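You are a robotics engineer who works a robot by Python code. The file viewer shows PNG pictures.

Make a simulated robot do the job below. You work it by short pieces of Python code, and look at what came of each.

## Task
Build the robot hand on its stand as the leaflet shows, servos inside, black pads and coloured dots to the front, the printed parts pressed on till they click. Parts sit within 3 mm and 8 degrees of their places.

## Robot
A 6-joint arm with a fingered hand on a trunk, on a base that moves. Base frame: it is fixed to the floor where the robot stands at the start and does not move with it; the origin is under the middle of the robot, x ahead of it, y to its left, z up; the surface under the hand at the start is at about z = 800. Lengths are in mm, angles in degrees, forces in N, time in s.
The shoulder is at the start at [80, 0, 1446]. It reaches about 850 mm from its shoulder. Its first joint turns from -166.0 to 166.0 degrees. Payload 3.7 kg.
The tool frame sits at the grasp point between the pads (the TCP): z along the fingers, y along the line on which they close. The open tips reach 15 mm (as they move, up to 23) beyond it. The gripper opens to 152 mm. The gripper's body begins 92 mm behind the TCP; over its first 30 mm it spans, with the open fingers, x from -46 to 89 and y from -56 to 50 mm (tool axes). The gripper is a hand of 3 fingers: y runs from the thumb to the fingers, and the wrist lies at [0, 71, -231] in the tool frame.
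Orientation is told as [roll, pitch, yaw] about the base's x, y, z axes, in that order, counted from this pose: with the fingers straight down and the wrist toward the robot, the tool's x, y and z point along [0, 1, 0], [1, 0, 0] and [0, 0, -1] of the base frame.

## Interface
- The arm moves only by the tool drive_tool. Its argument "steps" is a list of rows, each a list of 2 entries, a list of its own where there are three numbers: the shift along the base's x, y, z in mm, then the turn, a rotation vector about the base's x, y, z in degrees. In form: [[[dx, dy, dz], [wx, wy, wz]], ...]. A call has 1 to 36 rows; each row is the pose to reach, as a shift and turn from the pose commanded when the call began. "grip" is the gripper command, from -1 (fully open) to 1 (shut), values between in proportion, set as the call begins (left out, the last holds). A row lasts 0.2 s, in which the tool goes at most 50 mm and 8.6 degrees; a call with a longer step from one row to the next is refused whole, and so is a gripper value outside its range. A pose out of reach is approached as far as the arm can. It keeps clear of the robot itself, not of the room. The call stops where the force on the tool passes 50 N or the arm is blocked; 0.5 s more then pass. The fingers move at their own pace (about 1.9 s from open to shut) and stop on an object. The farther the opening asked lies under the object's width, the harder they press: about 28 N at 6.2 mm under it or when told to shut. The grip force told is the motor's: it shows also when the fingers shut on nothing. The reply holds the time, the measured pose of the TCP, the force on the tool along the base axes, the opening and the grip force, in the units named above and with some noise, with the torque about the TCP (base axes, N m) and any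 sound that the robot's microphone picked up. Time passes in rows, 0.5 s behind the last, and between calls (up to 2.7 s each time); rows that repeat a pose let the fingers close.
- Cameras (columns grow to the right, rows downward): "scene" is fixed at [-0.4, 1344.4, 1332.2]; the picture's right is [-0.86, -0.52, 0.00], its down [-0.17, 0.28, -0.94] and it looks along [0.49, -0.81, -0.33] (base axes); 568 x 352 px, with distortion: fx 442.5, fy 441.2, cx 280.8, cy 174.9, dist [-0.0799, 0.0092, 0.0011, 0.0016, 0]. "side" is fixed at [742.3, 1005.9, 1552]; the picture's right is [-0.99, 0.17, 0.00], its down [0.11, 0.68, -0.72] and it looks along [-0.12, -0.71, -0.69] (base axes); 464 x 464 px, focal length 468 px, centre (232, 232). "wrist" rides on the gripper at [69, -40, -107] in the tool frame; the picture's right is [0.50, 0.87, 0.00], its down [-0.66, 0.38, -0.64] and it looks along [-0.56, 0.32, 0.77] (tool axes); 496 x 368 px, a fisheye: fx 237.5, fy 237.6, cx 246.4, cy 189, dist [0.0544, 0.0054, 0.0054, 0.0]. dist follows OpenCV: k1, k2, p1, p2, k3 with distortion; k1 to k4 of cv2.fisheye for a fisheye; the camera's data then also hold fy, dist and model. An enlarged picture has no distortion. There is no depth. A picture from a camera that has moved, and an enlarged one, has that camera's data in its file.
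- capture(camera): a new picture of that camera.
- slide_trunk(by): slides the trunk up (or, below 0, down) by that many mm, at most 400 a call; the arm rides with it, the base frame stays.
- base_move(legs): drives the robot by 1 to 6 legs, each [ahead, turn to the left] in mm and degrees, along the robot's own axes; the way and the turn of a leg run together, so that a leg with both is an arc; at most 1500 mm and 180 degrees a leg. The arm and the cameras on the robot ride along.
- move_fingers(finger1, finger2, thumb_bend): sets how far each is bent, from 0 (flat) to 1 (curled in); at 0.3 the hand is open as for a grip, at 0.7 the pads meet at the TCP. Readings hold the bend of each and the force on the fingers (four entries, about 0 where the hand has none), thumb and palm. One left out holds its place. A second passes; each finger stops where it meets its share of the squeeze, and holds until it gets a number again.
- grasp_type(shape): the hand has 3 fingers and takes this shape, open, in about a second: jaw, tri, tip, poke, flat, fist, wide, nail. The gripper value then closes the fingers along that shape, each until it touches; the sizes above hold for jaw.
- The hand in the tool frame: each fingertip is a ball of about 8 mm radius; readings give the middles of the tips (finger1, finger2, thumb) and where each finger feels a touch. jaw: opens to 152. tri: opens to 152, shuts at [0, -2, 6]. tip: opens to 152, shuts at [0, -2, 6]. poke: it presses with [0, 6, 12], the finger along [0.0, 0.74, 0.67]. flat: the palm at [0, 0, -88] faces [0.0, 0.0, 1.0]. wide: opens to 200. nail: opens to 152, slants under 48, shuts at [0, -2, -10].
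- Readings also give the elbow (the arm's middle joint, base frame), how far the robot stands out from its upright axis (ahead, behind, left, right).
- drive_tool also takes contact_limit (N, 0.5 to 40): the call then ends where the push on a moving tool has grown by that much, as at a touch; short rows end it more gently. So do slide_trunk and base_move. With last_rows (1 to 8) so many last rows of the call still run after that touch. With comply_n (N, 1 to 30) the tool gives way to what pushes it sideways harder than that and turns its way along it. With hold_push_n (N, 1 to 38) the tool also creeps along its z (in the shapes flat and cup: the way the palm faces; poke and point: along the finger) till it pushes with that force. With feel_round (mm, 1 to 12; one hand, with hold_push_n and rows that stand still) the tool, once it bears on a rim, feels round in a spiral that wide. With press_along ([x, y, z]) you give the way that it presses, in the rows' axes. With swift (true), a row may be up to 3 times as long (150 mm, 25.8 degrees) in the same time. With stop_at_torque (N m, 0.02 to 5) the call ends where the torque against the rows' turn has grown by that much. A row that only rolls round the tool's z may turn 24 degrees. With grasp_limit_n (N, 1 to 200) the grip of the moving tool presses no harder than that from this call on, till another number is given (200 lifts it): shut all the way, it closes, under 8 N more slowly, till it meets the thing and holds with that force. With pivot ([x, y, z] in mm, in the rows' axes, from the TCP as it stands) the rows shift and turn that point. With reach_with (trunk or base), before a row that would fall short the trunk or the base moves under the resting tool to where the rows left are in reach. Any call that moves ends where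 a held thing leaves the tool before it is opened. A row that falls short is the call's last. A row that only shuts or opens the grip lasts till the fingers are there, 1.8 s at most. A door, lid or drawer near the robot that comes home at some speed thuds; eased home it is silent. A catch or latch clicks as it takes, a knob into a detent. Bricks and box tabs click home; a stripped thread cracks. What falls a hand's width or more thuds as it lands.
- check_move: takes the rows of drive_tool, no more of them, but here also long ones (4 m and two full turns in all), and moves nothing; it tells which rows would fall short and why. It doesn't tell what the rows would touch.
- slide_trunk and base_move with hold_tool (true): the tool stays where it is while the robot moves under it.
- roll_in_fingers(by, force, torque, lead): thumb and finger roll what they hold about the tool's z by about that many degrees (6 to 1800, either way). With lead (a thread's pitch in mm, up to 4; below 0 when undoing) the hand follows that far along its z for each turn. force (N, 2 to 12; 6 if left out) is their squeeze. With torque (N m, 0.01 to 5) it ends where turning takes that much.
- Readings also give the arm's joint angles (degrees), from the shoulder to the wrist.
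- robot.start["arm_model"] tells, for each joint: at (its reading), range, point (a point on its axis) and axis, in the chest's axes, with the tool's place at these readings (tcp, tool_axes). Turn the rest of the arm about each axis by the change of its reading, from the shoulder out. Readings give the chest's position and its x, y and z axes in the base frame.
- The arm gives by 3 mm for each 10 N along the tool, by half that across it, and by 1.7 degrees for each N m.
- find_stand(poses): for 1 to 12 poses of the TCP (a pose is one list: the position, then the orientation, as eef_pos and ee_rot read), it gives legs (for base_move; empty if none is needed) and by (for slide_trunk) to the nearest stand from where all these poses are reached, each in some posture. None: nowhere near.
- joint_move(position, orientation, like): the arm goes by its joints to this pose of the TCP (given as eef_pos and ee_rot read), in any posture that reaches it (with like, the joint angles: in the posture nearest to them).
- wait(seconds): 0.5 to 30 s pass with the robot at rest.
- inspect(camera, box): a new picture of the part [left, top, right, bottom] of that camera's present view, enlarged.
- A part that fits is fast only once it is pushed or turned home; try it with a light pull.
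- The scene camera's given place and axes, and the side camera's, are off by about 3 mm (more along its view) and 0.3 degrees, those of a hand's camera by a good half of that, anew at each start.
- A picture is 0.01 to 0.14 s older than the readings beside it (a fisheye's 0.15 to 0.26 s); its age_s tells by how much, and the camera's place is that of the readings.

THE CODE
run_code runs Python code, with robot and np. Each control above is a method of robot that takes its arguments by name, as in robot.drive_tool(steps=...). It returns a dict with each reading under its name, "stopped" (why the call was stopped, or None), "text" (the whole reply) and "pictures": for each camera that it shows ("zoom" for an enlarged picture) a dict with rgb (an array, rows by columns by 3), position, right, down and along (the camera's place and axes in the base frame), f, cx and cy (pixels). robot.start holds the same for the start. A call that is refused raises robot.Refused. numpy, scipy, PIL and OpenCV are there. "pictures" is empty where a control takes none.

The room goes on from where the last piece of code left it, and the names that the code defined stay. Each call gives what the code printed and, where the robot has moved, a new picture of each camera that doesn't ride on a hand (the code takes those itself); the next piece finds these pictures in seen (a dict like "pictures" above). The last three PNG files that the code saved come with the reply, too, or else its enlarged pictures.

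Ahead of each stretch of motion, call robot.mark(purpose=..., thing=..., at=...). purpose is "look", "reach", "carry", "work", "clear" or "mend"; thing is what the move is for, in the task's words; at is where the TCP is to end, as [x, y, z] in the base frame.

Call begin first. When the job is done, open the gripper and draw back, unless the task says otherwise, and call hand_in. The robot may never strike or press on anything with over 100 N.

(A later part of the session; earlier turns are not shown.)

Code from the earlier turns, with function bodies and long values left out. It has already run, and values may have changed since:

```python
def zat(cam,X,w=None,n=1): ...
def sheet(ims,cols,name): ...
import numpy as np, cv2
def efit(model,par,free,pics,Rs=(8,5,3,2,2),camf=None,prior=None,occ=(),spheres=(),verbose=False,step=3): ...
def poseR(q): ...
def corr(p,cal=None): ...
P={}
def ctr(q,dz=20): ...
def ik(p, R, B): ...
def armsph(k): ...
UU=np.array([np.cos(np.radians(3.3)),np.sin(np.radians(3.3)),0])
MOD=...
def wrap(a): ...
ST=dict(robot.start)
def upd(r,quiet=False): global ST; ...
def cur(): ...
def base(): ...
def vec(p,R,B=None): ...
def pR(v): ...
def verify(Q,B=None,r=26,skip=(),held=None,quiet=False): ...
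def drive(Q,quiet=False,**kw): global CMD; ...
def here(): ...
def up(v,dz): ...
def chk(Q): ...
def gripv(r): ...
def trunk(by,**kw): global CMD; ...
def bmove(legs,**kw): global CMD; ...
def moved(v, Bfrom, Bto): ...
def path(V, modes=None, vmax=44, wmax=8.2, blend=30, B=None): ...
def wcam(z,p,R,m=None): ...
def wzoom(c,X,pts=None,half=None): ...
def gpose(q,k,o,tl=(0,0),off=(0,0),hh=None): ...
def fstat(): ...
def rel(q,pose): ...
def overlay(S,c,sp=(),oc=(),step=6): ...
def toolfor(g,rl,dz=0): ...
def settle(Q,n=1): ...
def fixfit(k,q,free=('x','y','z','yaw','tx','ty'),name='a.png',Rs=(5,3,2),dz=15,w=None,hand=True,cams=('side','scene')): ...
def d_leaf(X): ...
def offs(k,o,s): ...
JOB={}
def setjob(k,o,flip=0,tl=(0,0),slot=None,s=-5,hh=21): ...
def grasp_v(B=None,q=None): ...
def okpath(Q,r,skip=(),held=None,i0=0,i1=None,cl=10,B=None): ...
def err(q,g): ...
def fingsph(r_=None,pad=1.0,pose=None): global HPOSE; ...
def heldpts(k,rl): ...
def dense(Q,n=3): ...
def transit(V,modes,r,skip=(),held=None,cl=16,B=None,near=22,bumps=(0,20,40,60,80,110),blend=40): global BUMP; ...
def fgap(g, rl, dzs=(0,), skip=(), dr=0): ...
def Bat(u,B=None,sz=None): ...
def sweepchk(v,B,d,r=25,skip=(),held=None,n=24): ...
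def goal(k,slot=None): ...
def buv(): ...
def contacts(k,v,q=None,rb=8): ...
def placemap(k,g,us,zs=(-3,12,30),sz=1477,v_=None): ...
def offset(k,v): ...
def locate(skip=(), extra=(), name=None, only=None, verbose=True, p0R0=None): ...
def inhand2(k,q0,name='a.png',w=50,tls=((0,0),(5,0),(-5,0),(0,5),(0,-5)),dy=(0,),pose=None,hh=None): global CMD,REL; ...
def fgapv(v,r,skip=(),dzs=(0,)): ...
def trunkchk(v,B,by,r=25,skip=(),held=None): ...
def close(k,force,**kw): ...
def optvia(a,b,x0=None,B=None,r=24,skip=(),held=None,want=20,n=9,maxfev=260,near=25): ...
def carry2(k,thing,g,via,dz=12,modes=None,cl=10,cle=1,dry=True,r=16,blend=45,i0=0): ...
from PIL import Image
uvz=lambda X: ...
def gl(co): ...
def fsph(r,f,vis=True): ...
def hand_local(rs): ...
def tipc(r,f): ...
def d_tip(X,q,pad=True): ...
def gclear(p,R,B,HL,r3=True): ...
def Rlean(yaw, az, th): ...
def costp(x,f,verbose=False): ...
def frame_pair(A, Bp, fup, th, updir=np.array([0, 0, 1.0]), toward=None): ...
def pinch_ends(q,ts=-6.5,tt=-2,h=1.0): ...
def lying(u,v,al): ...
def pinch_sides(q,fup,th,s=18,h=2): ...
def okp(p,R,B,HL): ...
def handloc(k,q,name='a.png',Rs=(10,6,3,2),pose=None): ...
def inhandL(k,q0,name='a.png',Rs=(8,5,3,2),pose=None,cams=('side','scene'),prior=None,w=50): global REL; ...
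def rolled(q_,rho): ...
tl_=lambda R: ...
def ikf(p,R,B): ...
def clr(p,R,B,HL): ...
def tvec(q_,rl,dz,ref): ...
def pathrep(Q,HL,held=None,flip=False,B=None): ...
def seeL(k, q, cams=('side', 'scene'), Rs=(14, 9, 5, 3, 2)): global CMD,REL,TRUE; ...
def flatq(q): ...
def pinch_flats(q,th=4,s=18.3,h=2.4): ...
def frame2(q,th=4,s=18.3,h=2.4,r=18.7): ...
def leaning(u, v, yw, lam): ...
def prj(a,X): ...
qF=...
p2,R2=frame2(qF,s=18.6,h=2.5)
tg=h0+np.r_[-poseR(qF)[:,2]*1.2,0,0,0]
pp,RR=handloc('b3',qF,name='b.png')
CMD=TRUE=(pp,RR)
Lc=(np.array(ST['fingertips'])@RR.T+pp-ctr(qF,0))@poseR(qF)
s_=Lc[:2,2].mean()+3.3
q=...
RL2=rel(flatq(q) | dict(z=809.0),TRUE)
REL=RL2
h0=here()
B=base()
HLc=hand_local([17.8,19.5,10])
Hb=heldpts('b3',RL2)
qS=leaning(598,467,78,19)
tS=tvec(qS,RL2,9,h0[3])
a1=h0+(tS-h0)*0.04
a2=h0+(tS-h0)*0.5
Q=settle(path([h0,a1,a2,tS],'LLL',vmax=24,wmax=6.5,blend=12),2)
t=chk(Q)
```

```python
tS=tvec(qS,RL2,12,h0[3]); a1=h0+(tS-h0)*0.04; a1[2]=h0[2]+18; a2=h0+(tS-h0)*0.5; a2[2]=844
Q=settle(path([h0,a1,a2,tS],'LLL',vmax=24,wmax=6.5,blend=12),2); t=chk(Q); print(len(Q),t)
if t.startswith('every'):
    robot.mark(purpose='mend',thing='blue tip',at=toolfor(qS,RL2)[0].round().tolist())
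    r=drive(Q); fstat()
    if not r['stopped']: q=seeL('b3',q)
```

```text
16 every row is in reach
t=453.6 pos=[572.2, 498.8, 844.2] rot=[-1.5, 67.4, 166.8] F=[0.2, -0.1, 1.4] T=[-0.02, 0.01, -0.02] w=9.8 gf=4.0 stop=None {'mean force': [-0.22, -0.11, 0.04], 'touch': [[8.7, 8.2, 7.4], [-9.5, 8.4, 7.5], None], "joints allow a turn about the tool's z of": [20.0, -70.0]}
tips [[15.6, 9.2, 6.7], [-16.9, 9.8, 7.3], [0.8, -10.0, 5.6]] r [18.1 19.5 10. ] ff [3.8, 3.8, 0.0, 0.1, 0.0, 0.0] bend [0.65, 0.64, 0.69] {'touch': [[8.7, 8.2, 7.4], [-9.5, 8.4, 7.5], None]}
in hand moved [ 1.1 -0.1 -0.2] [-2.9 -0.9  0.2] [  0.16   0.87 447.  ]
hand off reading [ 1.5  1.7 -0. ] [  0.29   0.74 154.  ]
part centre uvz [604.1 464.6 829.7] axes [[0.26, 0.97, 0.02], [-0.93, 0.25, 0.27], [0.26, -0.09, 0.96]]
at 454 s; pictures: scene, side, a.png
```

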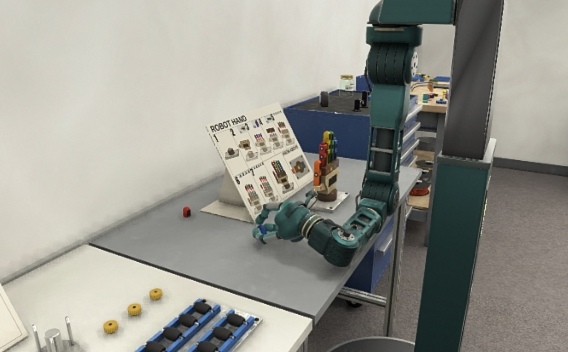

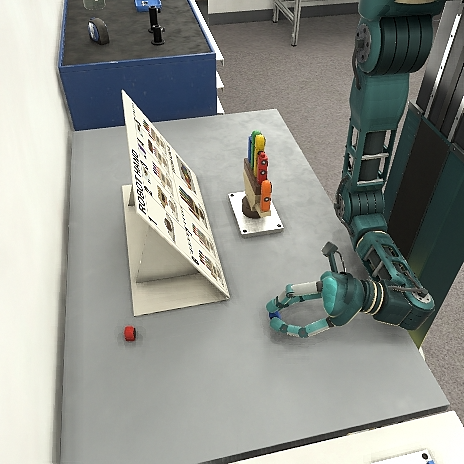

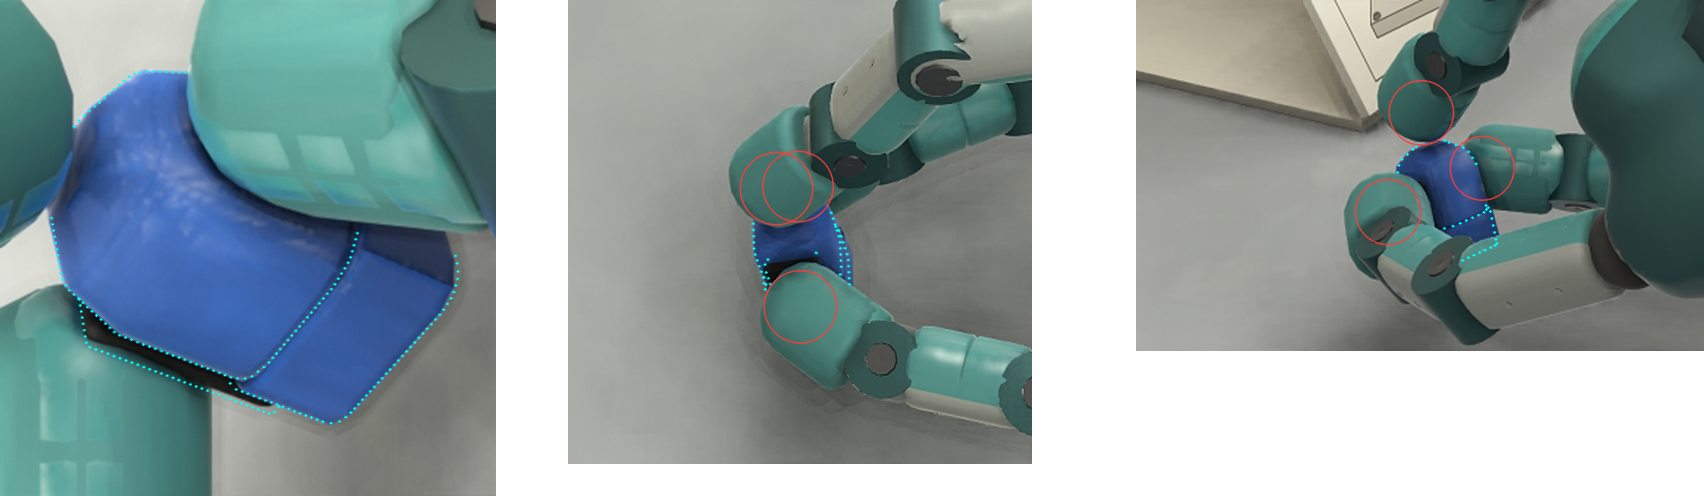

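```python
h0=here(); Rq=poseR(q); low=(ctr(q,0)+Rq@[0,-8.7,0])[2]-800.1; back=np.r_[Rq[:2,1],0]; back/=np.linalg.norm(back); print(low)
Q=np.array([up(h0,-d) for d in np.linspace(0,low,6)[1:]]+[up(h0,-low-0.8)+np.r_[back*1.0,0,0,0],up(h0,-low-1.4)+np.r_[back*2.2,0,0,0]]); Q=settle(Q,2)
print(chk(Q)); pathrep(Q,HLc,Hb)
r=drive(Q,contact_limit=2.2); fstat()
q=seeL('b3',q,Rs=(7,5,3,2)); print('low edge',((ctr(q,0)+poseR(q)@[0,-8.7,0])[2]-800.1).round(1))
```

```text
13.725592490808026
every row is in reach
{'mg': 11.9, 'leaf': 84.1, 'wall': 396.5, 'walltip': 388.2, 'table': 2.5, 'tabletip': 5.3, 'r3': 246.9, 'rest': 83.7, 'h_r3': 247.8, 'h_table': -1.8}
t=456.0 pos=[568.9, 500.2, 830.3] rot=[-1.5, 67.3, 166.7] F=[-0.1, 0.5, 1.2] T=[0.01, -0.03, -0.01] w=9.8 gf=4.7 stop=stopped in row 9: the force on the tool changed by as much as was asked; the commanded pose now lies on the row's line, as far along as the tool got {'mean force': [0.49, -0.09, 1.89], 'touch': [[9.5, 8.9, 6.7], [-9.1, 9.0, 6.3], None], "joints allow a turn about the tool's z of": [20.0, -80.0], 'stopped in row 9': "the force on the tool changed by as much as was asked; the commanded pose now lies on the row's line, as far along as the tool got"}
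TEXT: time: 456.0 | eef_pos: [568.9, 500.2, 830.3] | ee_rot: [-1.5, 67.3, 166.7] | force: [-0.1, 0.5, 1.2] | mean force: [0.49, -0.09, 1.89] | ft_torque: [0.01, -0.03, -0.01] | gripper_width: 9.8 | gripper_force: 4.7 | shape: fingers | bend: [0.65, 0.64, 0.69] | finger forces: [4.4, 4.5, 0.1, 0.0, 0.0, 0.0] | fingertips: [[15.6, 9.2, 6.7], [-16.9, 9.8, 7.3], [0.8, -10.0, 5.6]] | touch: [[9.5, 8.9, 6.7], [-9.1, 9.0, 6.3], -] | joint angles: [-88.8, 
tips [[15.6, 9.2, 6.7], [-16.9, 9.8, 7.3], [0.8, -10.0, 5.6]] r [18.1 19.5 10. ] ff [4.4, 4.5, 0.1, 0.0, 0.0, 0.0] bend [0.65, 0.64, 0.69] {'touch': [[9.5, 8.9, 6.7], [-9.1, 9.0, 6.3], None]}
in hand moved [ 2.1 -0.5  0.7] [-9.  -1.   0.5] [  0.12   0.94 436.  ]
hand off reading [ 1.6  2.7 -0.6] [  0.24   0.76 156.  ]
part centre uvz [600.9 466.9 816.3] axes [[0.26, 0.97, 0.04], [-0.96, 0.25, 0.12], [0.11, -0.07, 0.99]]
low edge 1.3
at 456 s; pictures: scene, side, a.png
```

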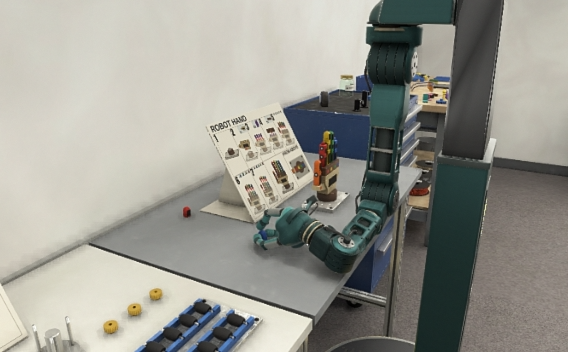

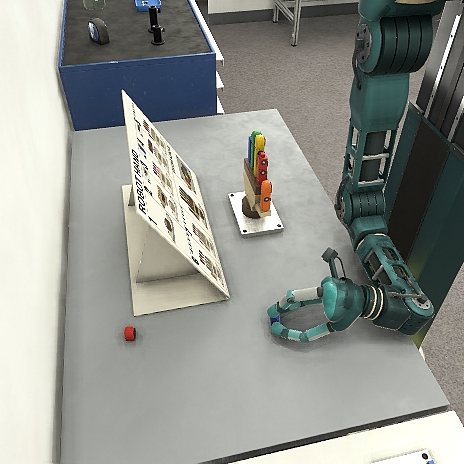

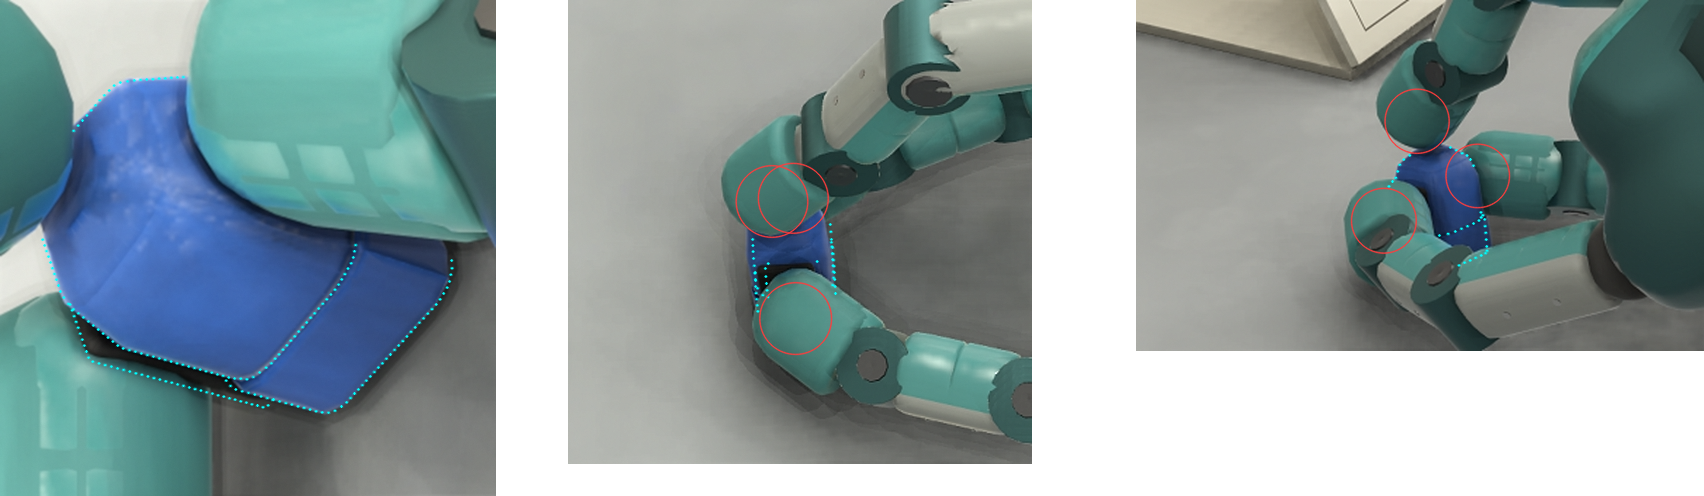

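```python
r=robot.move_fingers(finger1=0.626,finger2=0.622,thumb_bend=0.665); upd(r,True); fstat(); print(r['force'],r.get('heard'))
X=ctr(q,0); q0=dict(P['b3'],x=X[0],y=X[1],z=800.1,tx=0,ty=0,yaw=78.0)
pp,RR=TRUE; W=robot.capture(camera='wrist')['pictures']['wrist']; sp=fingsph(ST,1,(pp,RR))
zw=wcam(wzoom(wcam(W,pp,RR),None,MOD['b3'](q0)),pp,RR); zw['rs']=max(1,zw['f']/520)
qU=efit(MOD['b3'],q0,['x','y','z','yaw','tx','ty'],[zw],Rs=(10,6,4,2.5,2),spheres=sp); print(err(qU,q0))
Tt=np.array(ST['fingertips'])@RR.T+pp; print(((Tt-ctr(qU,0))@poseR(qU)).round(1).tolist())
a=corr(zat('scene',ctr(qU,14),w=55)); sheet([overlay(MOD['b3'](qU),zw,sp,()),overlay(MOD['b3'](qU),a,sp,())],2,'a.png')
```

```text
tips [[20.7, 11.8, 6.8], [-19.2, 11.1, 6.2], [0.0, -16.8, 6.3]] r [23.8 22.2 16.8] ff [0.1, 0.0, 0.0, 0.0, 0.0, 0.0] bend [0.62, 0.62, 0.66] {}
[-0.7, 0.5, -1.0] None
err x=-0.4 y=0.1 dz=0.9 yaw=-1.0 tilt=1.1,-2.7 q=[  0.23   0.94 488.  ]
[[-18.9, -1.9, 15.5], [21.0, -0.9, 15.6], [2.5, -13.2, 41.2]]
at 457 s; pictures: scene, side, a.png
```

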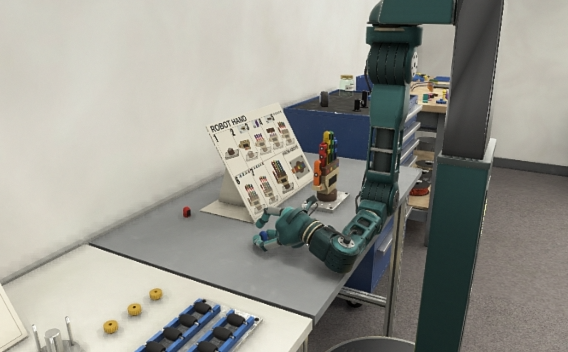

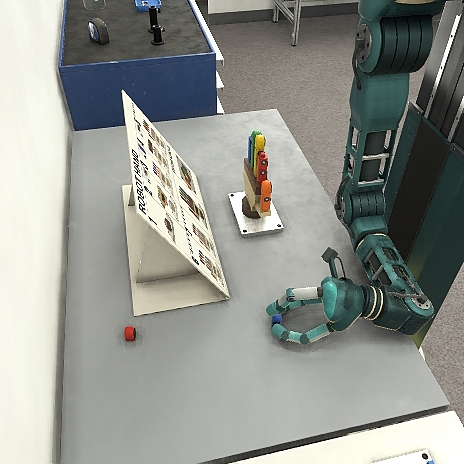

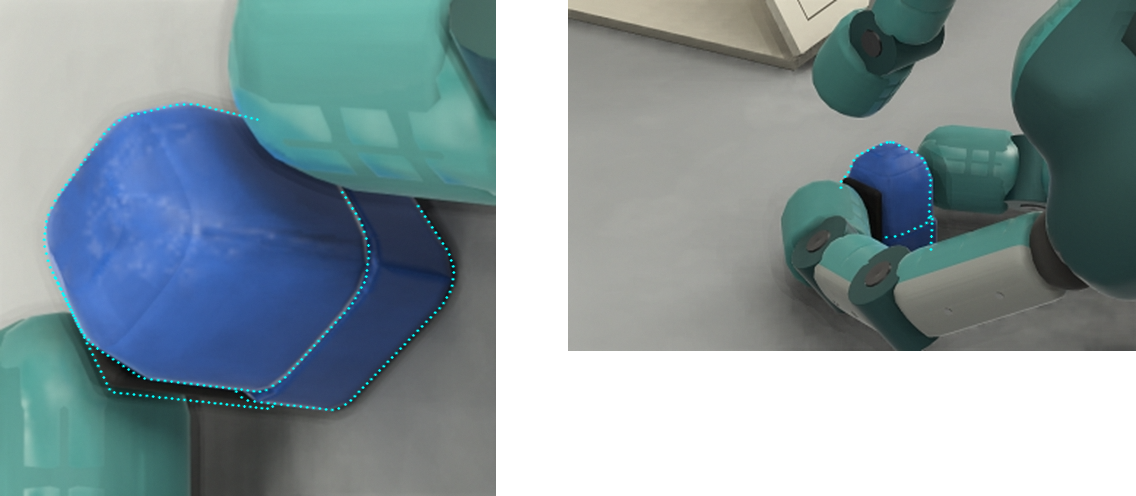

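```python
P['b3'].update(x=qU['x'],y=qU['y'],z=800.1,yaw=qU['yaw'],tx=0,ty=0); CMD=TRUE
setjob('r3',-30,0,(0,0),None,s=4.3,hh=16.5)
B=base(); Bd,d=Bat(221,B); gv=grasp_v((*Bd[:3],1200)); print(gv.round(1),round(d),buv())
h0=here(); T2=moved(up(gv,40+28),Bd,B)+np.r_[-16*UU[:2],0,0,0,0]; T2[3]=h0[3]+wrap(T2[3]-h0[3]); print(h0.round(),T2.round())
a1=up(h0,42)
vv_=optvia(a1,T2,r=26,want=28,near=15); print(vv_.round())
Q,ok=transit([h0,a1,vv_,T2],'LJJ',26,(),None,14,near=15,blend=20)
Q=np.vstack([up(h0,5),up(h0,16),Q]); print(Q.round()); okpath(Q,26,i0=2); pathrep(Q,hand_local([26]*3)); sweepchk(T2,B,d*1.03,26)
print(contacts('r3',gv))
Image.new('RGB',(8,8)).save('d.png')
```

```text
[849.7 486.4 822.6 141.9   0.   -0. ] -55 u 276.4 v 245.2 hd 2.8 sz 1239.6
[571. 503. 830. 168. -14. -66.] [889. 488. 891. 142.   0.   0.]
via [ -60.   37.   88.  -85. -102. -131.] (np.float64(10.693424950704799), np.float64(405.19995755667276), 13.2, (28, 'b3'))
[717. 557. 977. 149. -26. -30.]
bump 0 rows 14 margin 13 clear (24, 'b3') max lean 67
[[571. 503. 835. 168. -14. -66.]
 [571. 503. 846. 168. -14. -66.]
 [571. 503. 852. 168. -14. -66.]
 [583. 514. 875. 164. -18. -61.]
 [604. 529. 885. 159. -22. -54.]
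 [631. 543. 902. 155. -25. -46.]
 [663. 553. 927. 152. -26. -39.]
 [693. 558. 954. 150. -26. -33.]
 [728. 557. 971. 149. -25. -28.]
 [766. 554. 954. 150. -23. -23.]
 [801. 545. 935. 150. -19. -18.]
 [834. 531. 918. 148. -14. -12.]
 [859. 515. 904. 146.  -9.  -6.]
 [877. 500. 895. 144.  -4.  -3.]
 [886. 492. 892. 143.  -1.  -1.]
 [889. 488. 891. 142.   0.   0.]]
14 rows; joint margin (13.3, 0, [-88.0, -2.0, 95.0, -108.0, -102.0, -96.0]) max dj 9 near: {'b3': (8, 0), 'leaf': (26, 9)}
{'mg': 11.7, 'leaf': 25.4, 'wall': 30.0, 'walltip': 55.0, 'table': 0.5, 'tabletip': 3.0, 'r3': 48.2, 'rest': 83.6, 'b3': 3.8}
sweep {'leaf': 26, 'wall': 30, 'r3': 48}
[(np.float64(19.6), [17.0, 5.5, 16.5]), (np.float64(12.7), [0.0, -17.0, 16.5]), (np.float64(19.6), [-17.0, 5.5, 16.5])]
at 457 s; pictures: scene, side, d.png
```

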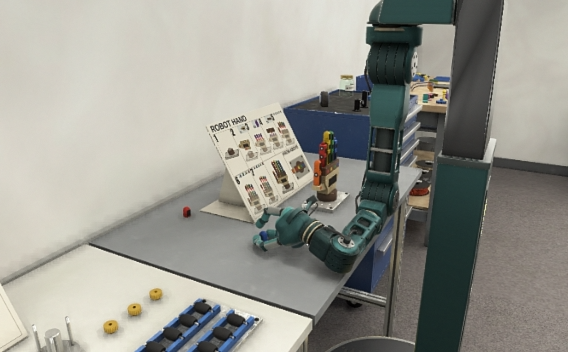

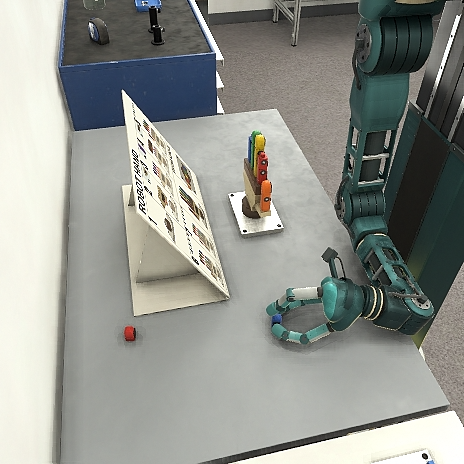

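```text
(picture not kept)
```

```python
Q[2,2]=863; Q[3,2]=881; Q[4,2]=891
if okpath(Q,26,i0=2,cl=8):
    robot.mark(purpose='reach',thing='red tip',at=gv[:3].round().tolist())
    r=drive(Q,grip=gripv(25.5)); fstat()
    if not r['stopped']:
        TRUE=None
        Bd,d=Bat(221); r=bmove([[round(d),0]]); print(buv())
        B=base(); 
        for sz in (1180,1190,1200,1210): print(sz,[round(ik(*pR(up(grasp_v((*B[:3],sz)),z)),(*B[:3],sz))['mg']) for z in (-3,0,25)])
        print(here().round(1),cur()[0].round(1))
        qU=fixfit('b3',P['b3'],w=50,dz=14); print(err(qU,P['b3']))
```

```text
14 rows; joint margin (13.4, 5, [-63.0, 32.0, 90.0, -88.0, -102.0, -127.0]) max dj 9 near: {'b3': (16, 0), 'leaf': (26, 9)}
t=460.3 pos=[889.0, 483.0, 890.6] rot=[0.3, -0.2, 141.9] F=[-0.3, 0.3, -0.3] T=[0.03, -0.03, 0.02] w=33.9 gf=0.1 stop=None {"joints allow a turn about the tool's z of": [30.0, -50.0]}
tips [[21.5, 13.0, 5.4], [-21.6, 13.1, 6.2], [1.0, -25.6, 5.8]] r [25.1 25.3 25.6] ff [0.1, 0.0, 0.0, 0.0, 0.0, 0.1] bend [0.61, 0.61, 0.61] {}
t=461.9 pos=[832.9, 481.1, 890.3] rot=[0.0, -0.2, 142.1] F=[0.6, 0.5, -0.5] T=[-0.01, 0.0, -0.02] w=33.9 gf=0.1 stop=None {}
base [ 209.   257.4    3.1 1238.6] uv [223. 245.]
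u 223.5 v 244.9 hd 3.1 sz 1238.6
1180 [20, 21, 26]
1190 [18, 19, 24]
1200 [16, 16, 22]
1210 [13, 14, 20]
[832.9 481.1 890.3 142.1   0.1   0.2] [832.9 481.1 890.3]
err x=-0.3 y=-1.9 dz=-0.1 yaw=0.6 tilt=-0.0,-0.0 q=[  0.35   0.77 363.  ]
at 462 s; pictures: scene, side, a.png
```

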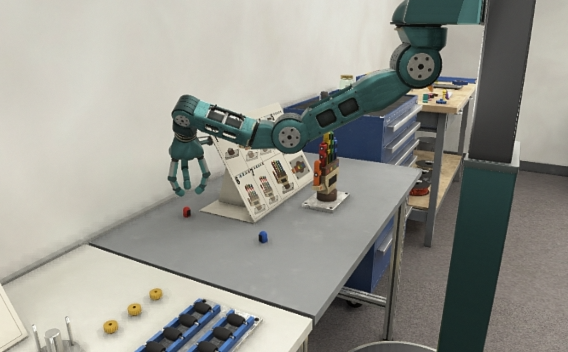

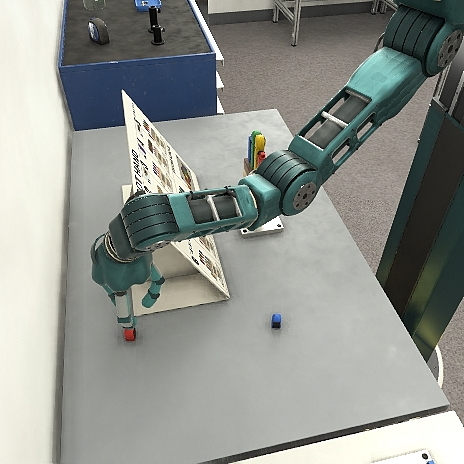

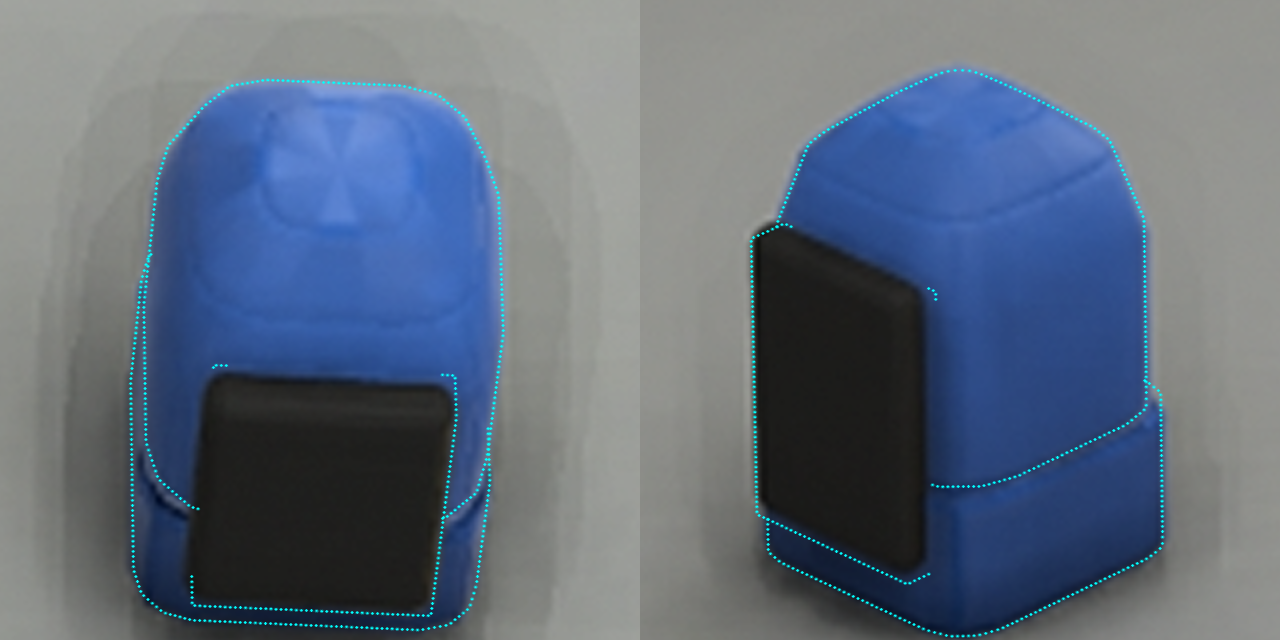

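```python
P['b3'].update(x=qU['x'],y=qU['y'],yaw=qU['yaw'])
B=base()
def down_to(k,r=25.5,lim=16,cl=3,vmax=14):
    global CMD,TRUE
    pp,RR,L=locate(); CMD=(pp,RR); gv=grasp_v(); h0=here(); gv[3]=h0[3]+wrap(gv[3]-h0[3])
    Q=settle(path([h0,up(gv,min(22,(h0[2]-gv[2])*.7)),gv],vmax=vmax),2)
    gm=min(fgapv(v,r).get(k,99) for v in dense(np.vstack([h0,Q]),3)); print('gap',gm)
    if gm<2 or not okpath(Q,r+1,skip=(k,),cl=cl): print('not driven'); return
    r_=drive(Q,grasp_limit_n=lim,quiet=True)
    if r_['stopped']: print(r_['stopped']); return
    pp,RR,L=locate(name='b.png'); CMD=TRUE=(pp,RR); e=offset(k,vec(pp,RR)); print('off (along single, across, z, yaw)',e.round(1)); return e
if trunkchk(here(),B,-36,25.5)>9:
    r=trunk(-36); print(buv())
    e=down_to('r3')
```

```text
trunk way {'leaf': 22, 'r3': 13}
t=463.0 pos=[833.3, 481.2, 856.3] rot=[-0.1, -0.1, 142.1] F=[0.4, -0.5, 0.7] T=[-0.02, 0.0, 0.0] w=33.9 gf=0.1 stop=None {}
u 222.5 v 244.2 hd 3.1 sz 1204.4
locate d [ 0.25  1.97 -1.87  0.08  0.02 -0.03] true [833.6 483.2 854.4] r3:0.04
gap 5.7
7 rows; joint margin (14.2, 6, [-25.0, 58.0, 39.0, -37.0, -81.0, -113.0]) max dj 7 near: {}
locate d [ 1.47  0.91  0.03  0.05 -0.04  0.03] true [848.8 485.2 824. ] r3:0.05
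off (along single, across, z, yaw) [-1.3  0.7  1.4  0.2]
at 465 s; pictures: scene, side, b.png
```

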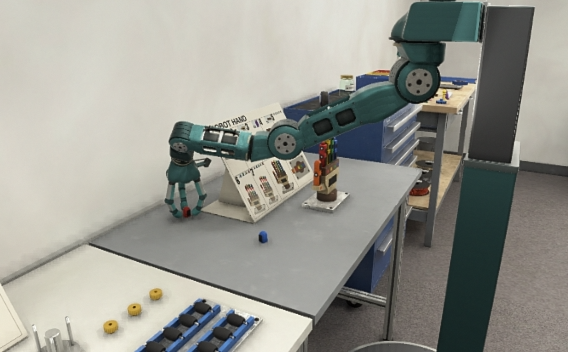

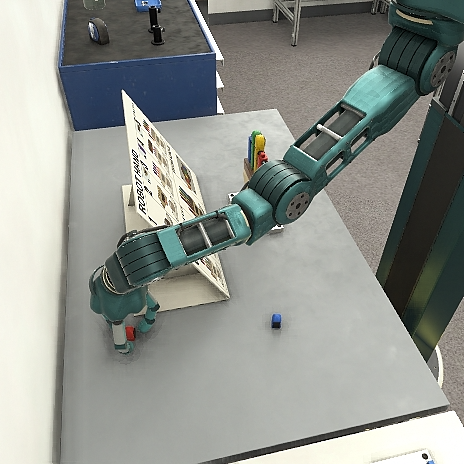

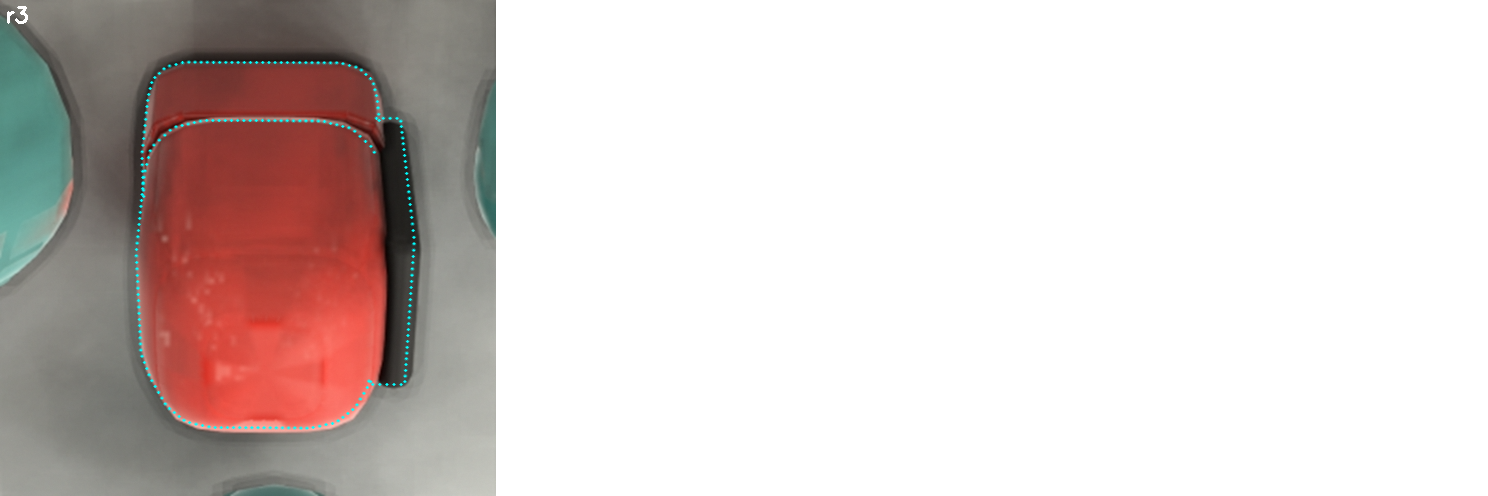

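```python
def exact(k,s=5.0,hh=16.2):
    o=JOB['o']; of=np.array(offs(k,o,s))+[0.8,0]; v_=vec(*gpose(P[k],k,o,(0,0),tuple(of),hh)); v_[3]=here()[3]+wrap(v_[3]-here()[3]); return v_
def tipsat(k,pose,rs):
    p,R=pose; return np.array([(p+R@tipc(rs[f],f)-ctr(P[k],0))@poseR(P[k]) for f in range(3)]).round(1).tolist()
tg=exact('r3'); print((tg-here()).round(1))
r=drive(np.array([tg,tg]),quiet=True)
pp,RR,L=locate(); CMD=TRUE=(pp,RR); e=vec(pp,RR)-tg; print(e.round(1)); Lc=np.array(tipsat('r3',TRUE,[18,9,18])); print(Lc)
if abs(Lc[0,1]+Lc[2,1])/2<5 and Lc[:,2].max()<17.6 and abs((Lc[0,0]+Lc[2,0])/2-0.8)<1.3:
    r=robot.move_fingers(finger1=0.659,finger2=0.703,thumb_bend=0.659); upd(r,True); fstat()
    r=robot.wait(seconds=0.5); upd(r,True); fstat()
    q=inhand2('r3',P['r3'],pose=TRUE)
```

```text
[ 0.2  2.  -1.7 -0.2 -0.1 -0. ]
locate d [ 1.43  1.8  -1.31  0.07 -0.01 -0.01] true [848.8 488.4 820.7] r3:0.04
[-0.2  1.2 -1.6 -0.5 -0.3 -0.2]
[[ 16.8   2.8  14.6]
 [  1.  -15.1  14.5]
 [-14.4   3.   14.7]]
tips [[16.6, 9.2, 6.1], [-10.1, 6.2, 7.8], [-0.3, -18.0, 6.8]] r [19.  11.8 18. ] ff [5.4, 1.5, 0.0, 0.0, 5.6, 0.0] bend [0.65, 0.68, 0.65] {'touch': [[12.5, 4.1, 6.1], [-4.2, 2.2, 6.5], [3.1, -13.0, 6.4]]}
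tips [[16.7, 9.3, 7.6], [-8.7, 4.7, 6.4], [0.3, -19.2, 6.7]] r [19.1  9.9 19.2] ff [1.6, 2.2, 0.1, 0.0, 1.8, 0.1] bend [0.64, 0.68, 0.65] {'touch': [[12.7, 4.1, 6.5], [-3.2, 2.3, 7.2], [2.7, -12.8, 7.1]]}
in hand: err x=-0.3 y=0.9 dz=0.5 yaw=-0.9 tilt=-1.4,-0.2 q=[  0.15   0.9  536.  ] scores [39. 38. 38. 38. 38.]
rel [ 4.1 -3.2 20.1]
at 467 s; pictures: scene, side, a.png
```

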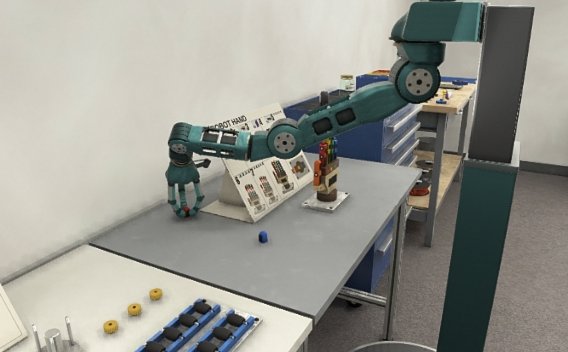

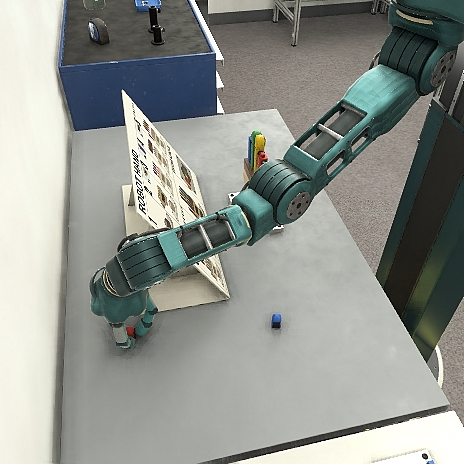

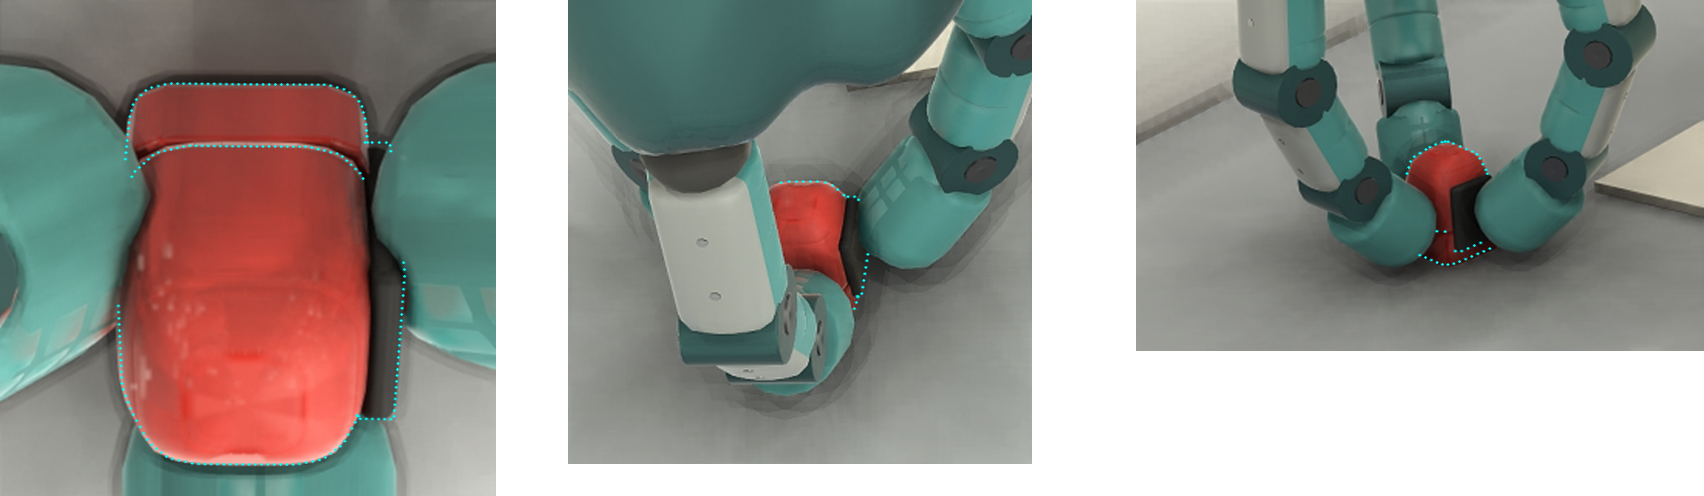

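```python
q=close('r3',9)
```

```text
tips [[16.0, 9.0, 6.4], [-7.0, 2.4, 5.2], [-0.1, -17.6, 6.1]] r [18.4  7.3 17.6] ff [6.9, 3.3, 0.0, 0.0, 7.0, 0.0] bend [0.65, 0.71, 0.65] {'touch': [[12.8, 4.0, 5.5], [0.3, 0.0, 6.0], [3.0, -12.8, 5.5]]}
in hand: err x=-0.9 y=-1.5 dz=1.1 yaw=-0.6 tilt=5.6,-1.2 q=[  0.14   0.94 504.  ] scores [50. 50. 49. 49. 48.]
rel [ 6.4 -4.2 19.5]
at 468 s; pictures: scene, side, a.png
```

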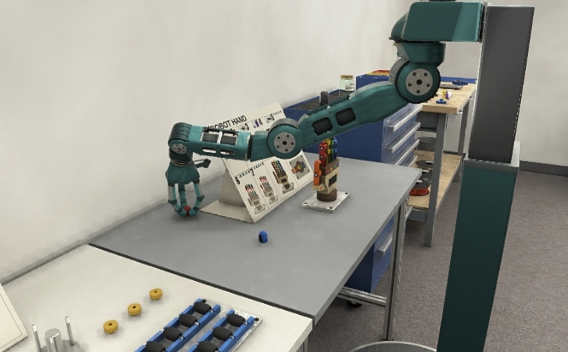

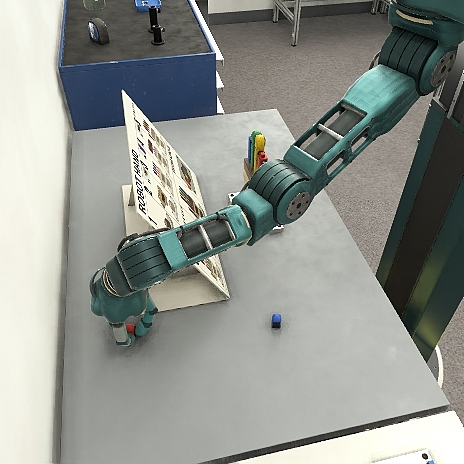

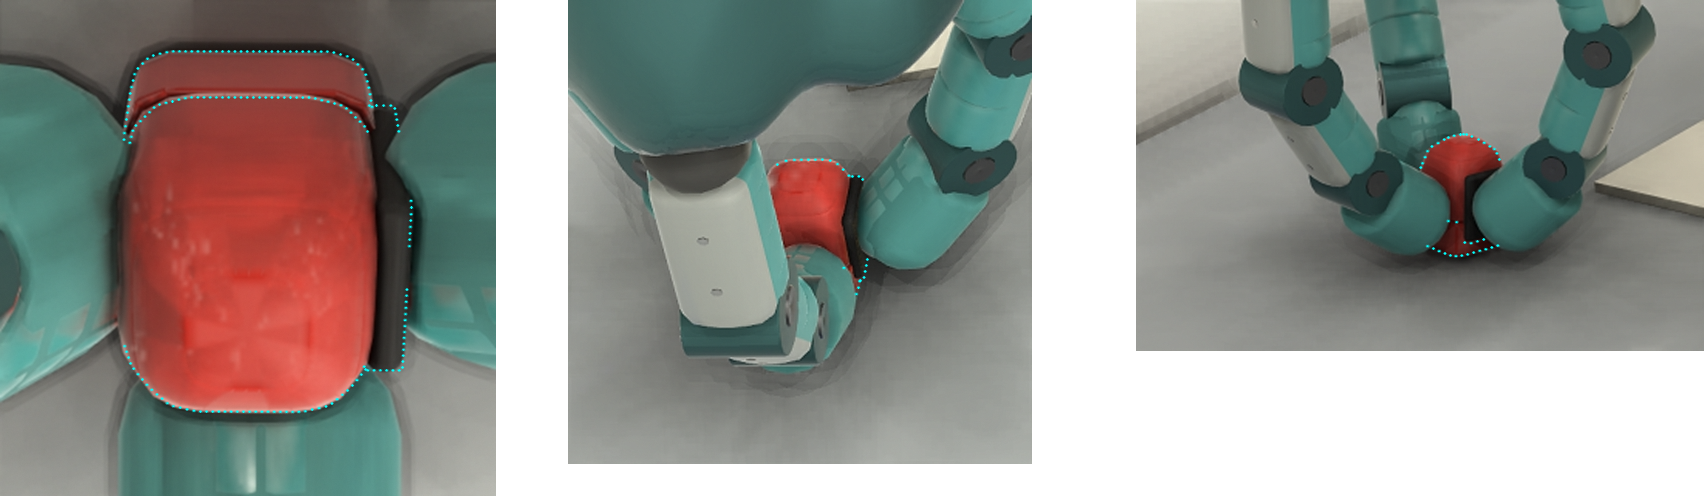

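```python
r0=REL
upd(robot.wait(seconds=2.0),True); fstat()
q=inhandL('r3',q,Rs=(4,3,2)); print((REL[0]-r0[0]).round(1))
g=goal('r3'); print(g, vec(*toolfor(g,REL,12)).round(1)); placemap('r3',g,[180,200,222,240],zs=(-4,12,22,32)); print(fgap(g,REL,(0,6,12)))
```

```text
tips [[16.0, 9.0, 6.4], [-5.8, 3.9, 6.2], [0.0, -18.2, 6.6]] r [18.4  7.  18.2] ff [8.5, 2.3, 0.0, 0.1, 8.5, 0.0] bend [0.65, 0.7, 0.65] {'touch': [[12.8, 3.7, 6.8], [-0.1, 0.0, 7.5], [2.9, -12.8, 6.0]]}
moved [ 0.1 -0.  -0.1] turned (part axes) [ 0.5  0.1 -0.1] q [  0.18   0.93 508.  ]
tips in part [[16.3, 0.5, 13.3], [1.0, -15.8, 11.9], [-15.3, 0.2, 13.0]]
[-0.  -0.1  0.1]
{'x': np.float64(544.8609060380038), 'y': np.float64(216.33307247381725), 'z': np.float64(994.4), 'yaw': 183.05} [ 543.8  225.8 1025.1 -206.8   -5.5   -0.2]
u     180  200  222  240
  -4   16   16   13   10
  12   14   13   10    7
  22   13   12    8    6
  32   12   10    6    4
{'r1': 23.5, 'y2': 12.3, 'r2': 4.8, 'y3': 9.7}
at 470 s; pictures: scene, side, a.png
```

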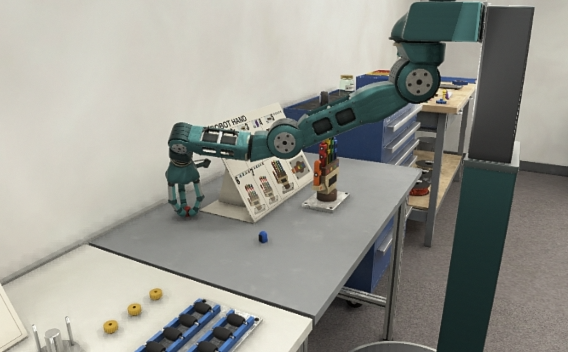

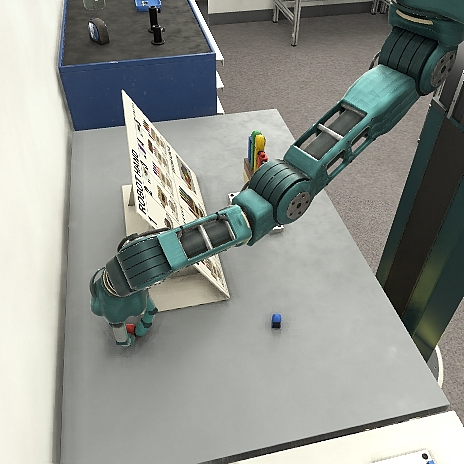

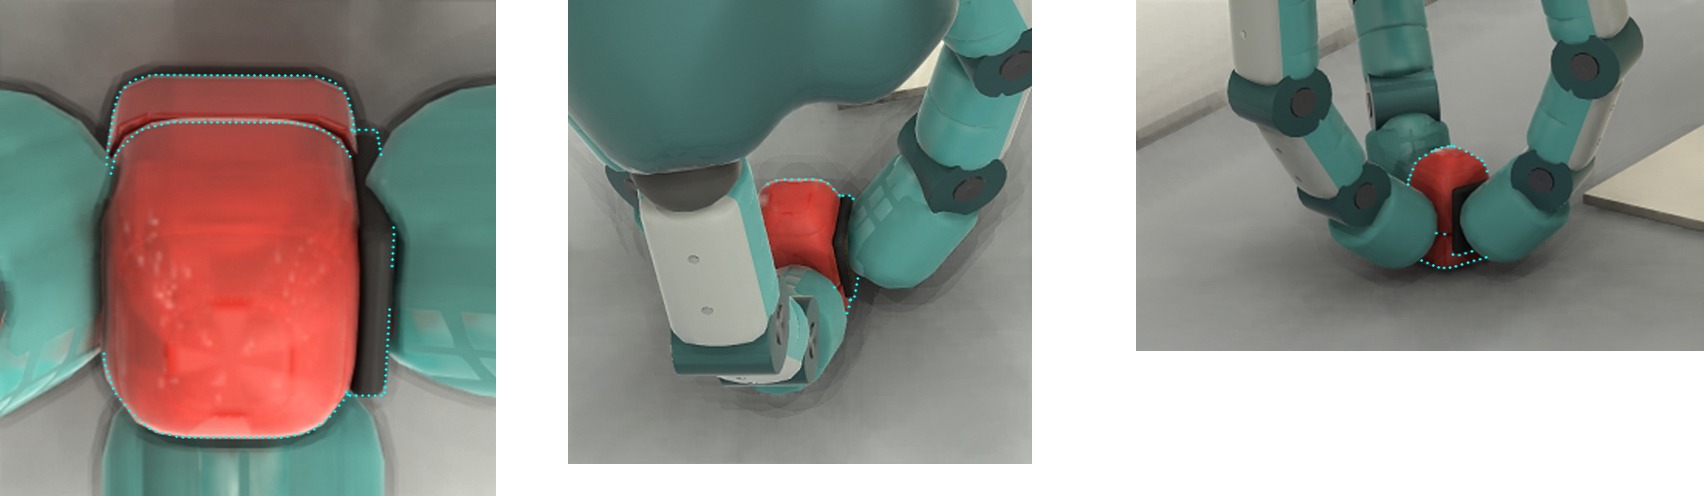

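```python
H=heldpts('r3',REL); B=base(); by=ST['trunk travel left (down, up)'][1]-0.5; B1=(*B[:3],B[3]+by); v1=up(here(),by); print(by)
print(trunkchk(here(),B,by,18,('r3',),None))
g2_=dict(g); g2_['y']+=2.5; tv=tvec(g2_,REL,12,v1[3])
b=tv+[8,26,10,0,0,0]; print(ik(*pR(b),B1)['mg'])
vv_=optvia(v1,b,B=B1,r=18,skip=('r3',),held=H,want=30,near=10); print(vv_.round())
Q=path([v1,vv_,b,tv],'JJL',B=B1,blend=45); verify(Q,B1,r=17,skip=('r3',),held=H); print(Q.round())
Image.new('RGB',(8,8)).save('d.png')
```

```text
275.5
trunk way {'leaf': 13}
13
10.9407428198692
via [ -27.   31.   98.  -35.  -97. -131.] (np.float64(9.37001581674114), np.float64(410.16943303535413), 15.2, (30, 'h_leaf'))
[ 753.  455. 1123.  149.    4.   -7.]
12 rows; joint margin (10.8, 11, [-3.0, -14.0, 136.0, -25.0, -87.0, -156.0]) max dj 23 near: {'h_r2': (4, 11), 'r2': (10, 11), 'h_y2': (11, 11), 'h_y3': (11, 11), 'y3': (13, 11), 'y2': (17, 11), 'h_y1': (28, 11), 'h_leaf': (29, 1)}
[[ 829.  484. 1102.  144.    1.   -3.]
 [ 790.  470. 1113.  147.    3.   -6.]
 [ 754.  448. 1113.  149.    3.   -7.]
 [ 730.  417. 1097.  150.    2.   -6.]
 [ 707.  386. 1078.  150.    1.   -5.]
 [ 681.  356. 1063.  151.   -0.   -4.]
 [ 652.  327. 1050.  152.   -2.   -3.]
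 [ 620.  300. 1041.  152.   -3.   -2.]
 [ 585.  275. 1037.  153.   -4.   -1.]
 [ 556.  253. 1034.  153.   -5.   -0.]
 [ 546.  236. 1028.  153.   -6.   -0.]
 [ 544.  228. 1025.  153.   -6.   -0.]]
at 470 s; pictures: d.png
```

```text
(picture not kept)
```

```python
p,R=pR(here()); HLx=hand_local([18,7,18])
for t in np.linspace(0,by,12):
    o,k,Hs=gclear(p+[0,0,t],R,(*B[:3],B[3]+t),HLx); A=np.array(armsph(k),float); S=np.vstack([Hs,A]); dd=d_leaf(S[:,:3])-S[:,3]; i=dd.argmin()
    print(round(t),round(dd[i]),i,len(Hs),uvz(S[i,:3]).round(),S[i,3])
Wp=robot.capture(camera='wrist')['pictures']['wrist']
z3=robot.inspect(camera='side',box=[80,200,200,320])['pictures']['zoom']; z4=robot.inspect(camera='scene',box=[150,110,270,190])['pictures']['zoom']; sheet([z3['rgb'],z4['rgb'],Wp['rgb']],3,'a.png')
```

```text
0 42 9 64 [841. 427. 829.] 12.5
25 46 59 64 [ 853.  460. 1028.] 34.0
50 40 59 64 [ 853.  460. 1053.] 34.0
75 35 58 64 [ 866.  448. 1056.] 34.0
100 26 61 64 [ 859.  361. 1028.] 19.0
125 15 61 64 [ 859.  361. 1053.] 19.0
150 16 61 64 [ 859.  361. 1078.] 19.0
175 17 4 64 [ 817.  420. 1042.] 12.5
200 17 4 64 [ 817.  420. 1067.] 12.5
225 21 7 64 [ 829.  424. 1073.] 12.5
250 29 9 64 [ 841.  427. 1079.] 12.5
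276 43 9 64 [ 841.  427. 1104.] 12.5
at 470 s; pictures: a.png
```

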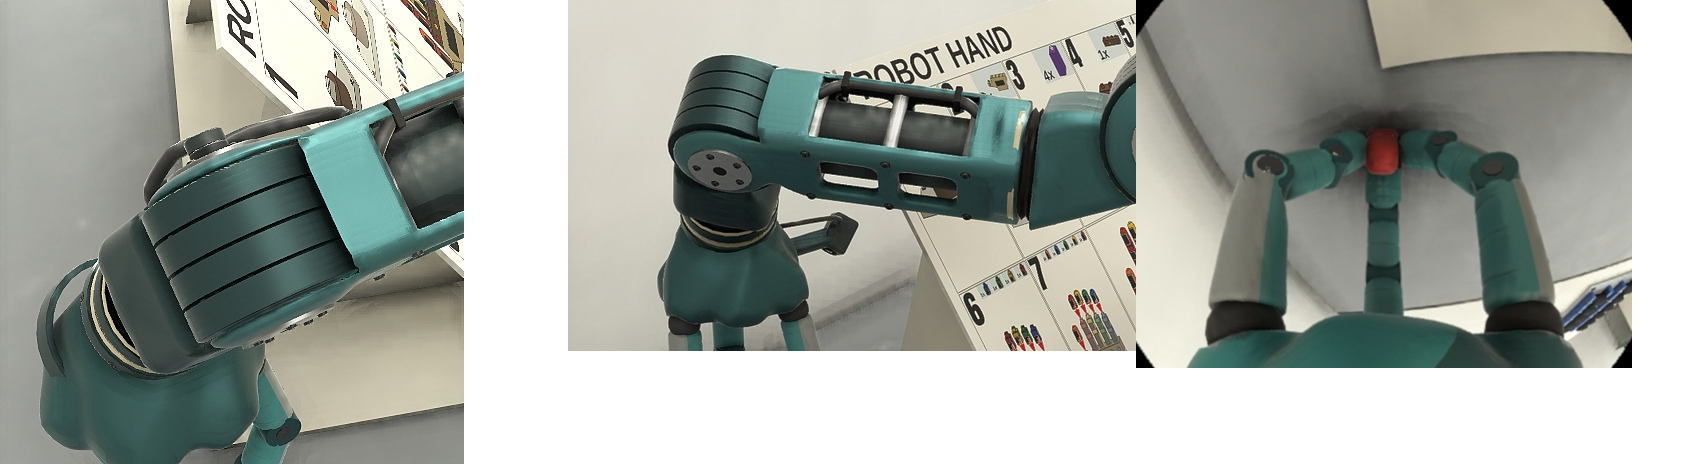

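```python
robot.mark(purpose='carry',thing='red tip',at=toolfor(g,REL)[0].round().tolist()); TRUE=None
r=trunk(by); fstat()
if not r['stopped']:
    h0=here(); print(h0.round(1),cur()[0].round(1),buv())
    tv=tvec(g2_,REL,12,h0[3]); b=tv+[8,26,10,0,0,0]
    vv_=optvia(h0,b,r=18,skip=('r3',),held=H,want=30,near=10)
    carry2('r3','red tip',g2_,[vv_,b],dz=12,modes='JJL',dry=True)
```

```text
t=474.0 pos=[848.9, 488.0, 1096.7] rot=[0.2, 0.3, 141.5] F=[0.7, 0.4, -0.2] T=[-0.02, 0.0, 0.04] w=14.6 gf=6.8 stop=None {'touch': [[13.6, 4.0, 6.0], [4.0, -2.3, 5.4], [3.8, -13.3, 6.4]]}
tips [[16.0, 9.0, 6.4], [-3.0, 1.0, 4.3], [-0.5, -17.5, 5.8]] r [18.4  3.1 17.5] ff [8.2, 0.6, 0.0, 0.0, 8.3, 0.1] bend [0.65, 0.72, 0.65] {'touch': [[13.6, 4.0, 6.0], [4.0, -2.3, 5.4], [3.8, -13.3, 6.4]]}
[ 848.9  488.  1096.7  141.5   -0.3   -0.1] [ 848.9  488.  1096.7] u 223.5 v 244.9 hd 3.1 sz 1477.6
via [ -28.   30.  100.  -37.  -96. -131.] (np.float64(9.423490758550935), np.float64(410.1831420287233), 14.4, (30, 'h_leaf'))
bump 0 rows 12 margin 10 clear (22, 'h_r2') max lean 9
14 rows; joint margin (10.2, 10, [-5.0, -13.0, 137.0, -26.0, -89.0, -155.0]) max dj 23 near: {'h_r2': (4, 13), 'r2': (10, 11), 'h_y2': (11, 11), 'h_y3': (11, 11), 'y3': (13, 13), 'y2': (17, 11), 'h_y1': (28, 13), 'h_leaf': (29, 1)}
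ok True not driven
[[ 831.  484. 1102.  144.    0.   -4.]
 [ 755.  449. 1115.  149.    2.   -9.]
 [ 707.  386. 1081.  150.    0.   -7.]
 [ 652.  327. 1052.  151.   -2.   -4.]
 [ 586.  275. 1037.  153.   -5.   -1.]
 [ 546.  236. 1028.  153.   -6.   -0.]
 [ 544.  228. 1025.  153.   -6.   -0.]]
at 474 s; pictures: scene, side
```

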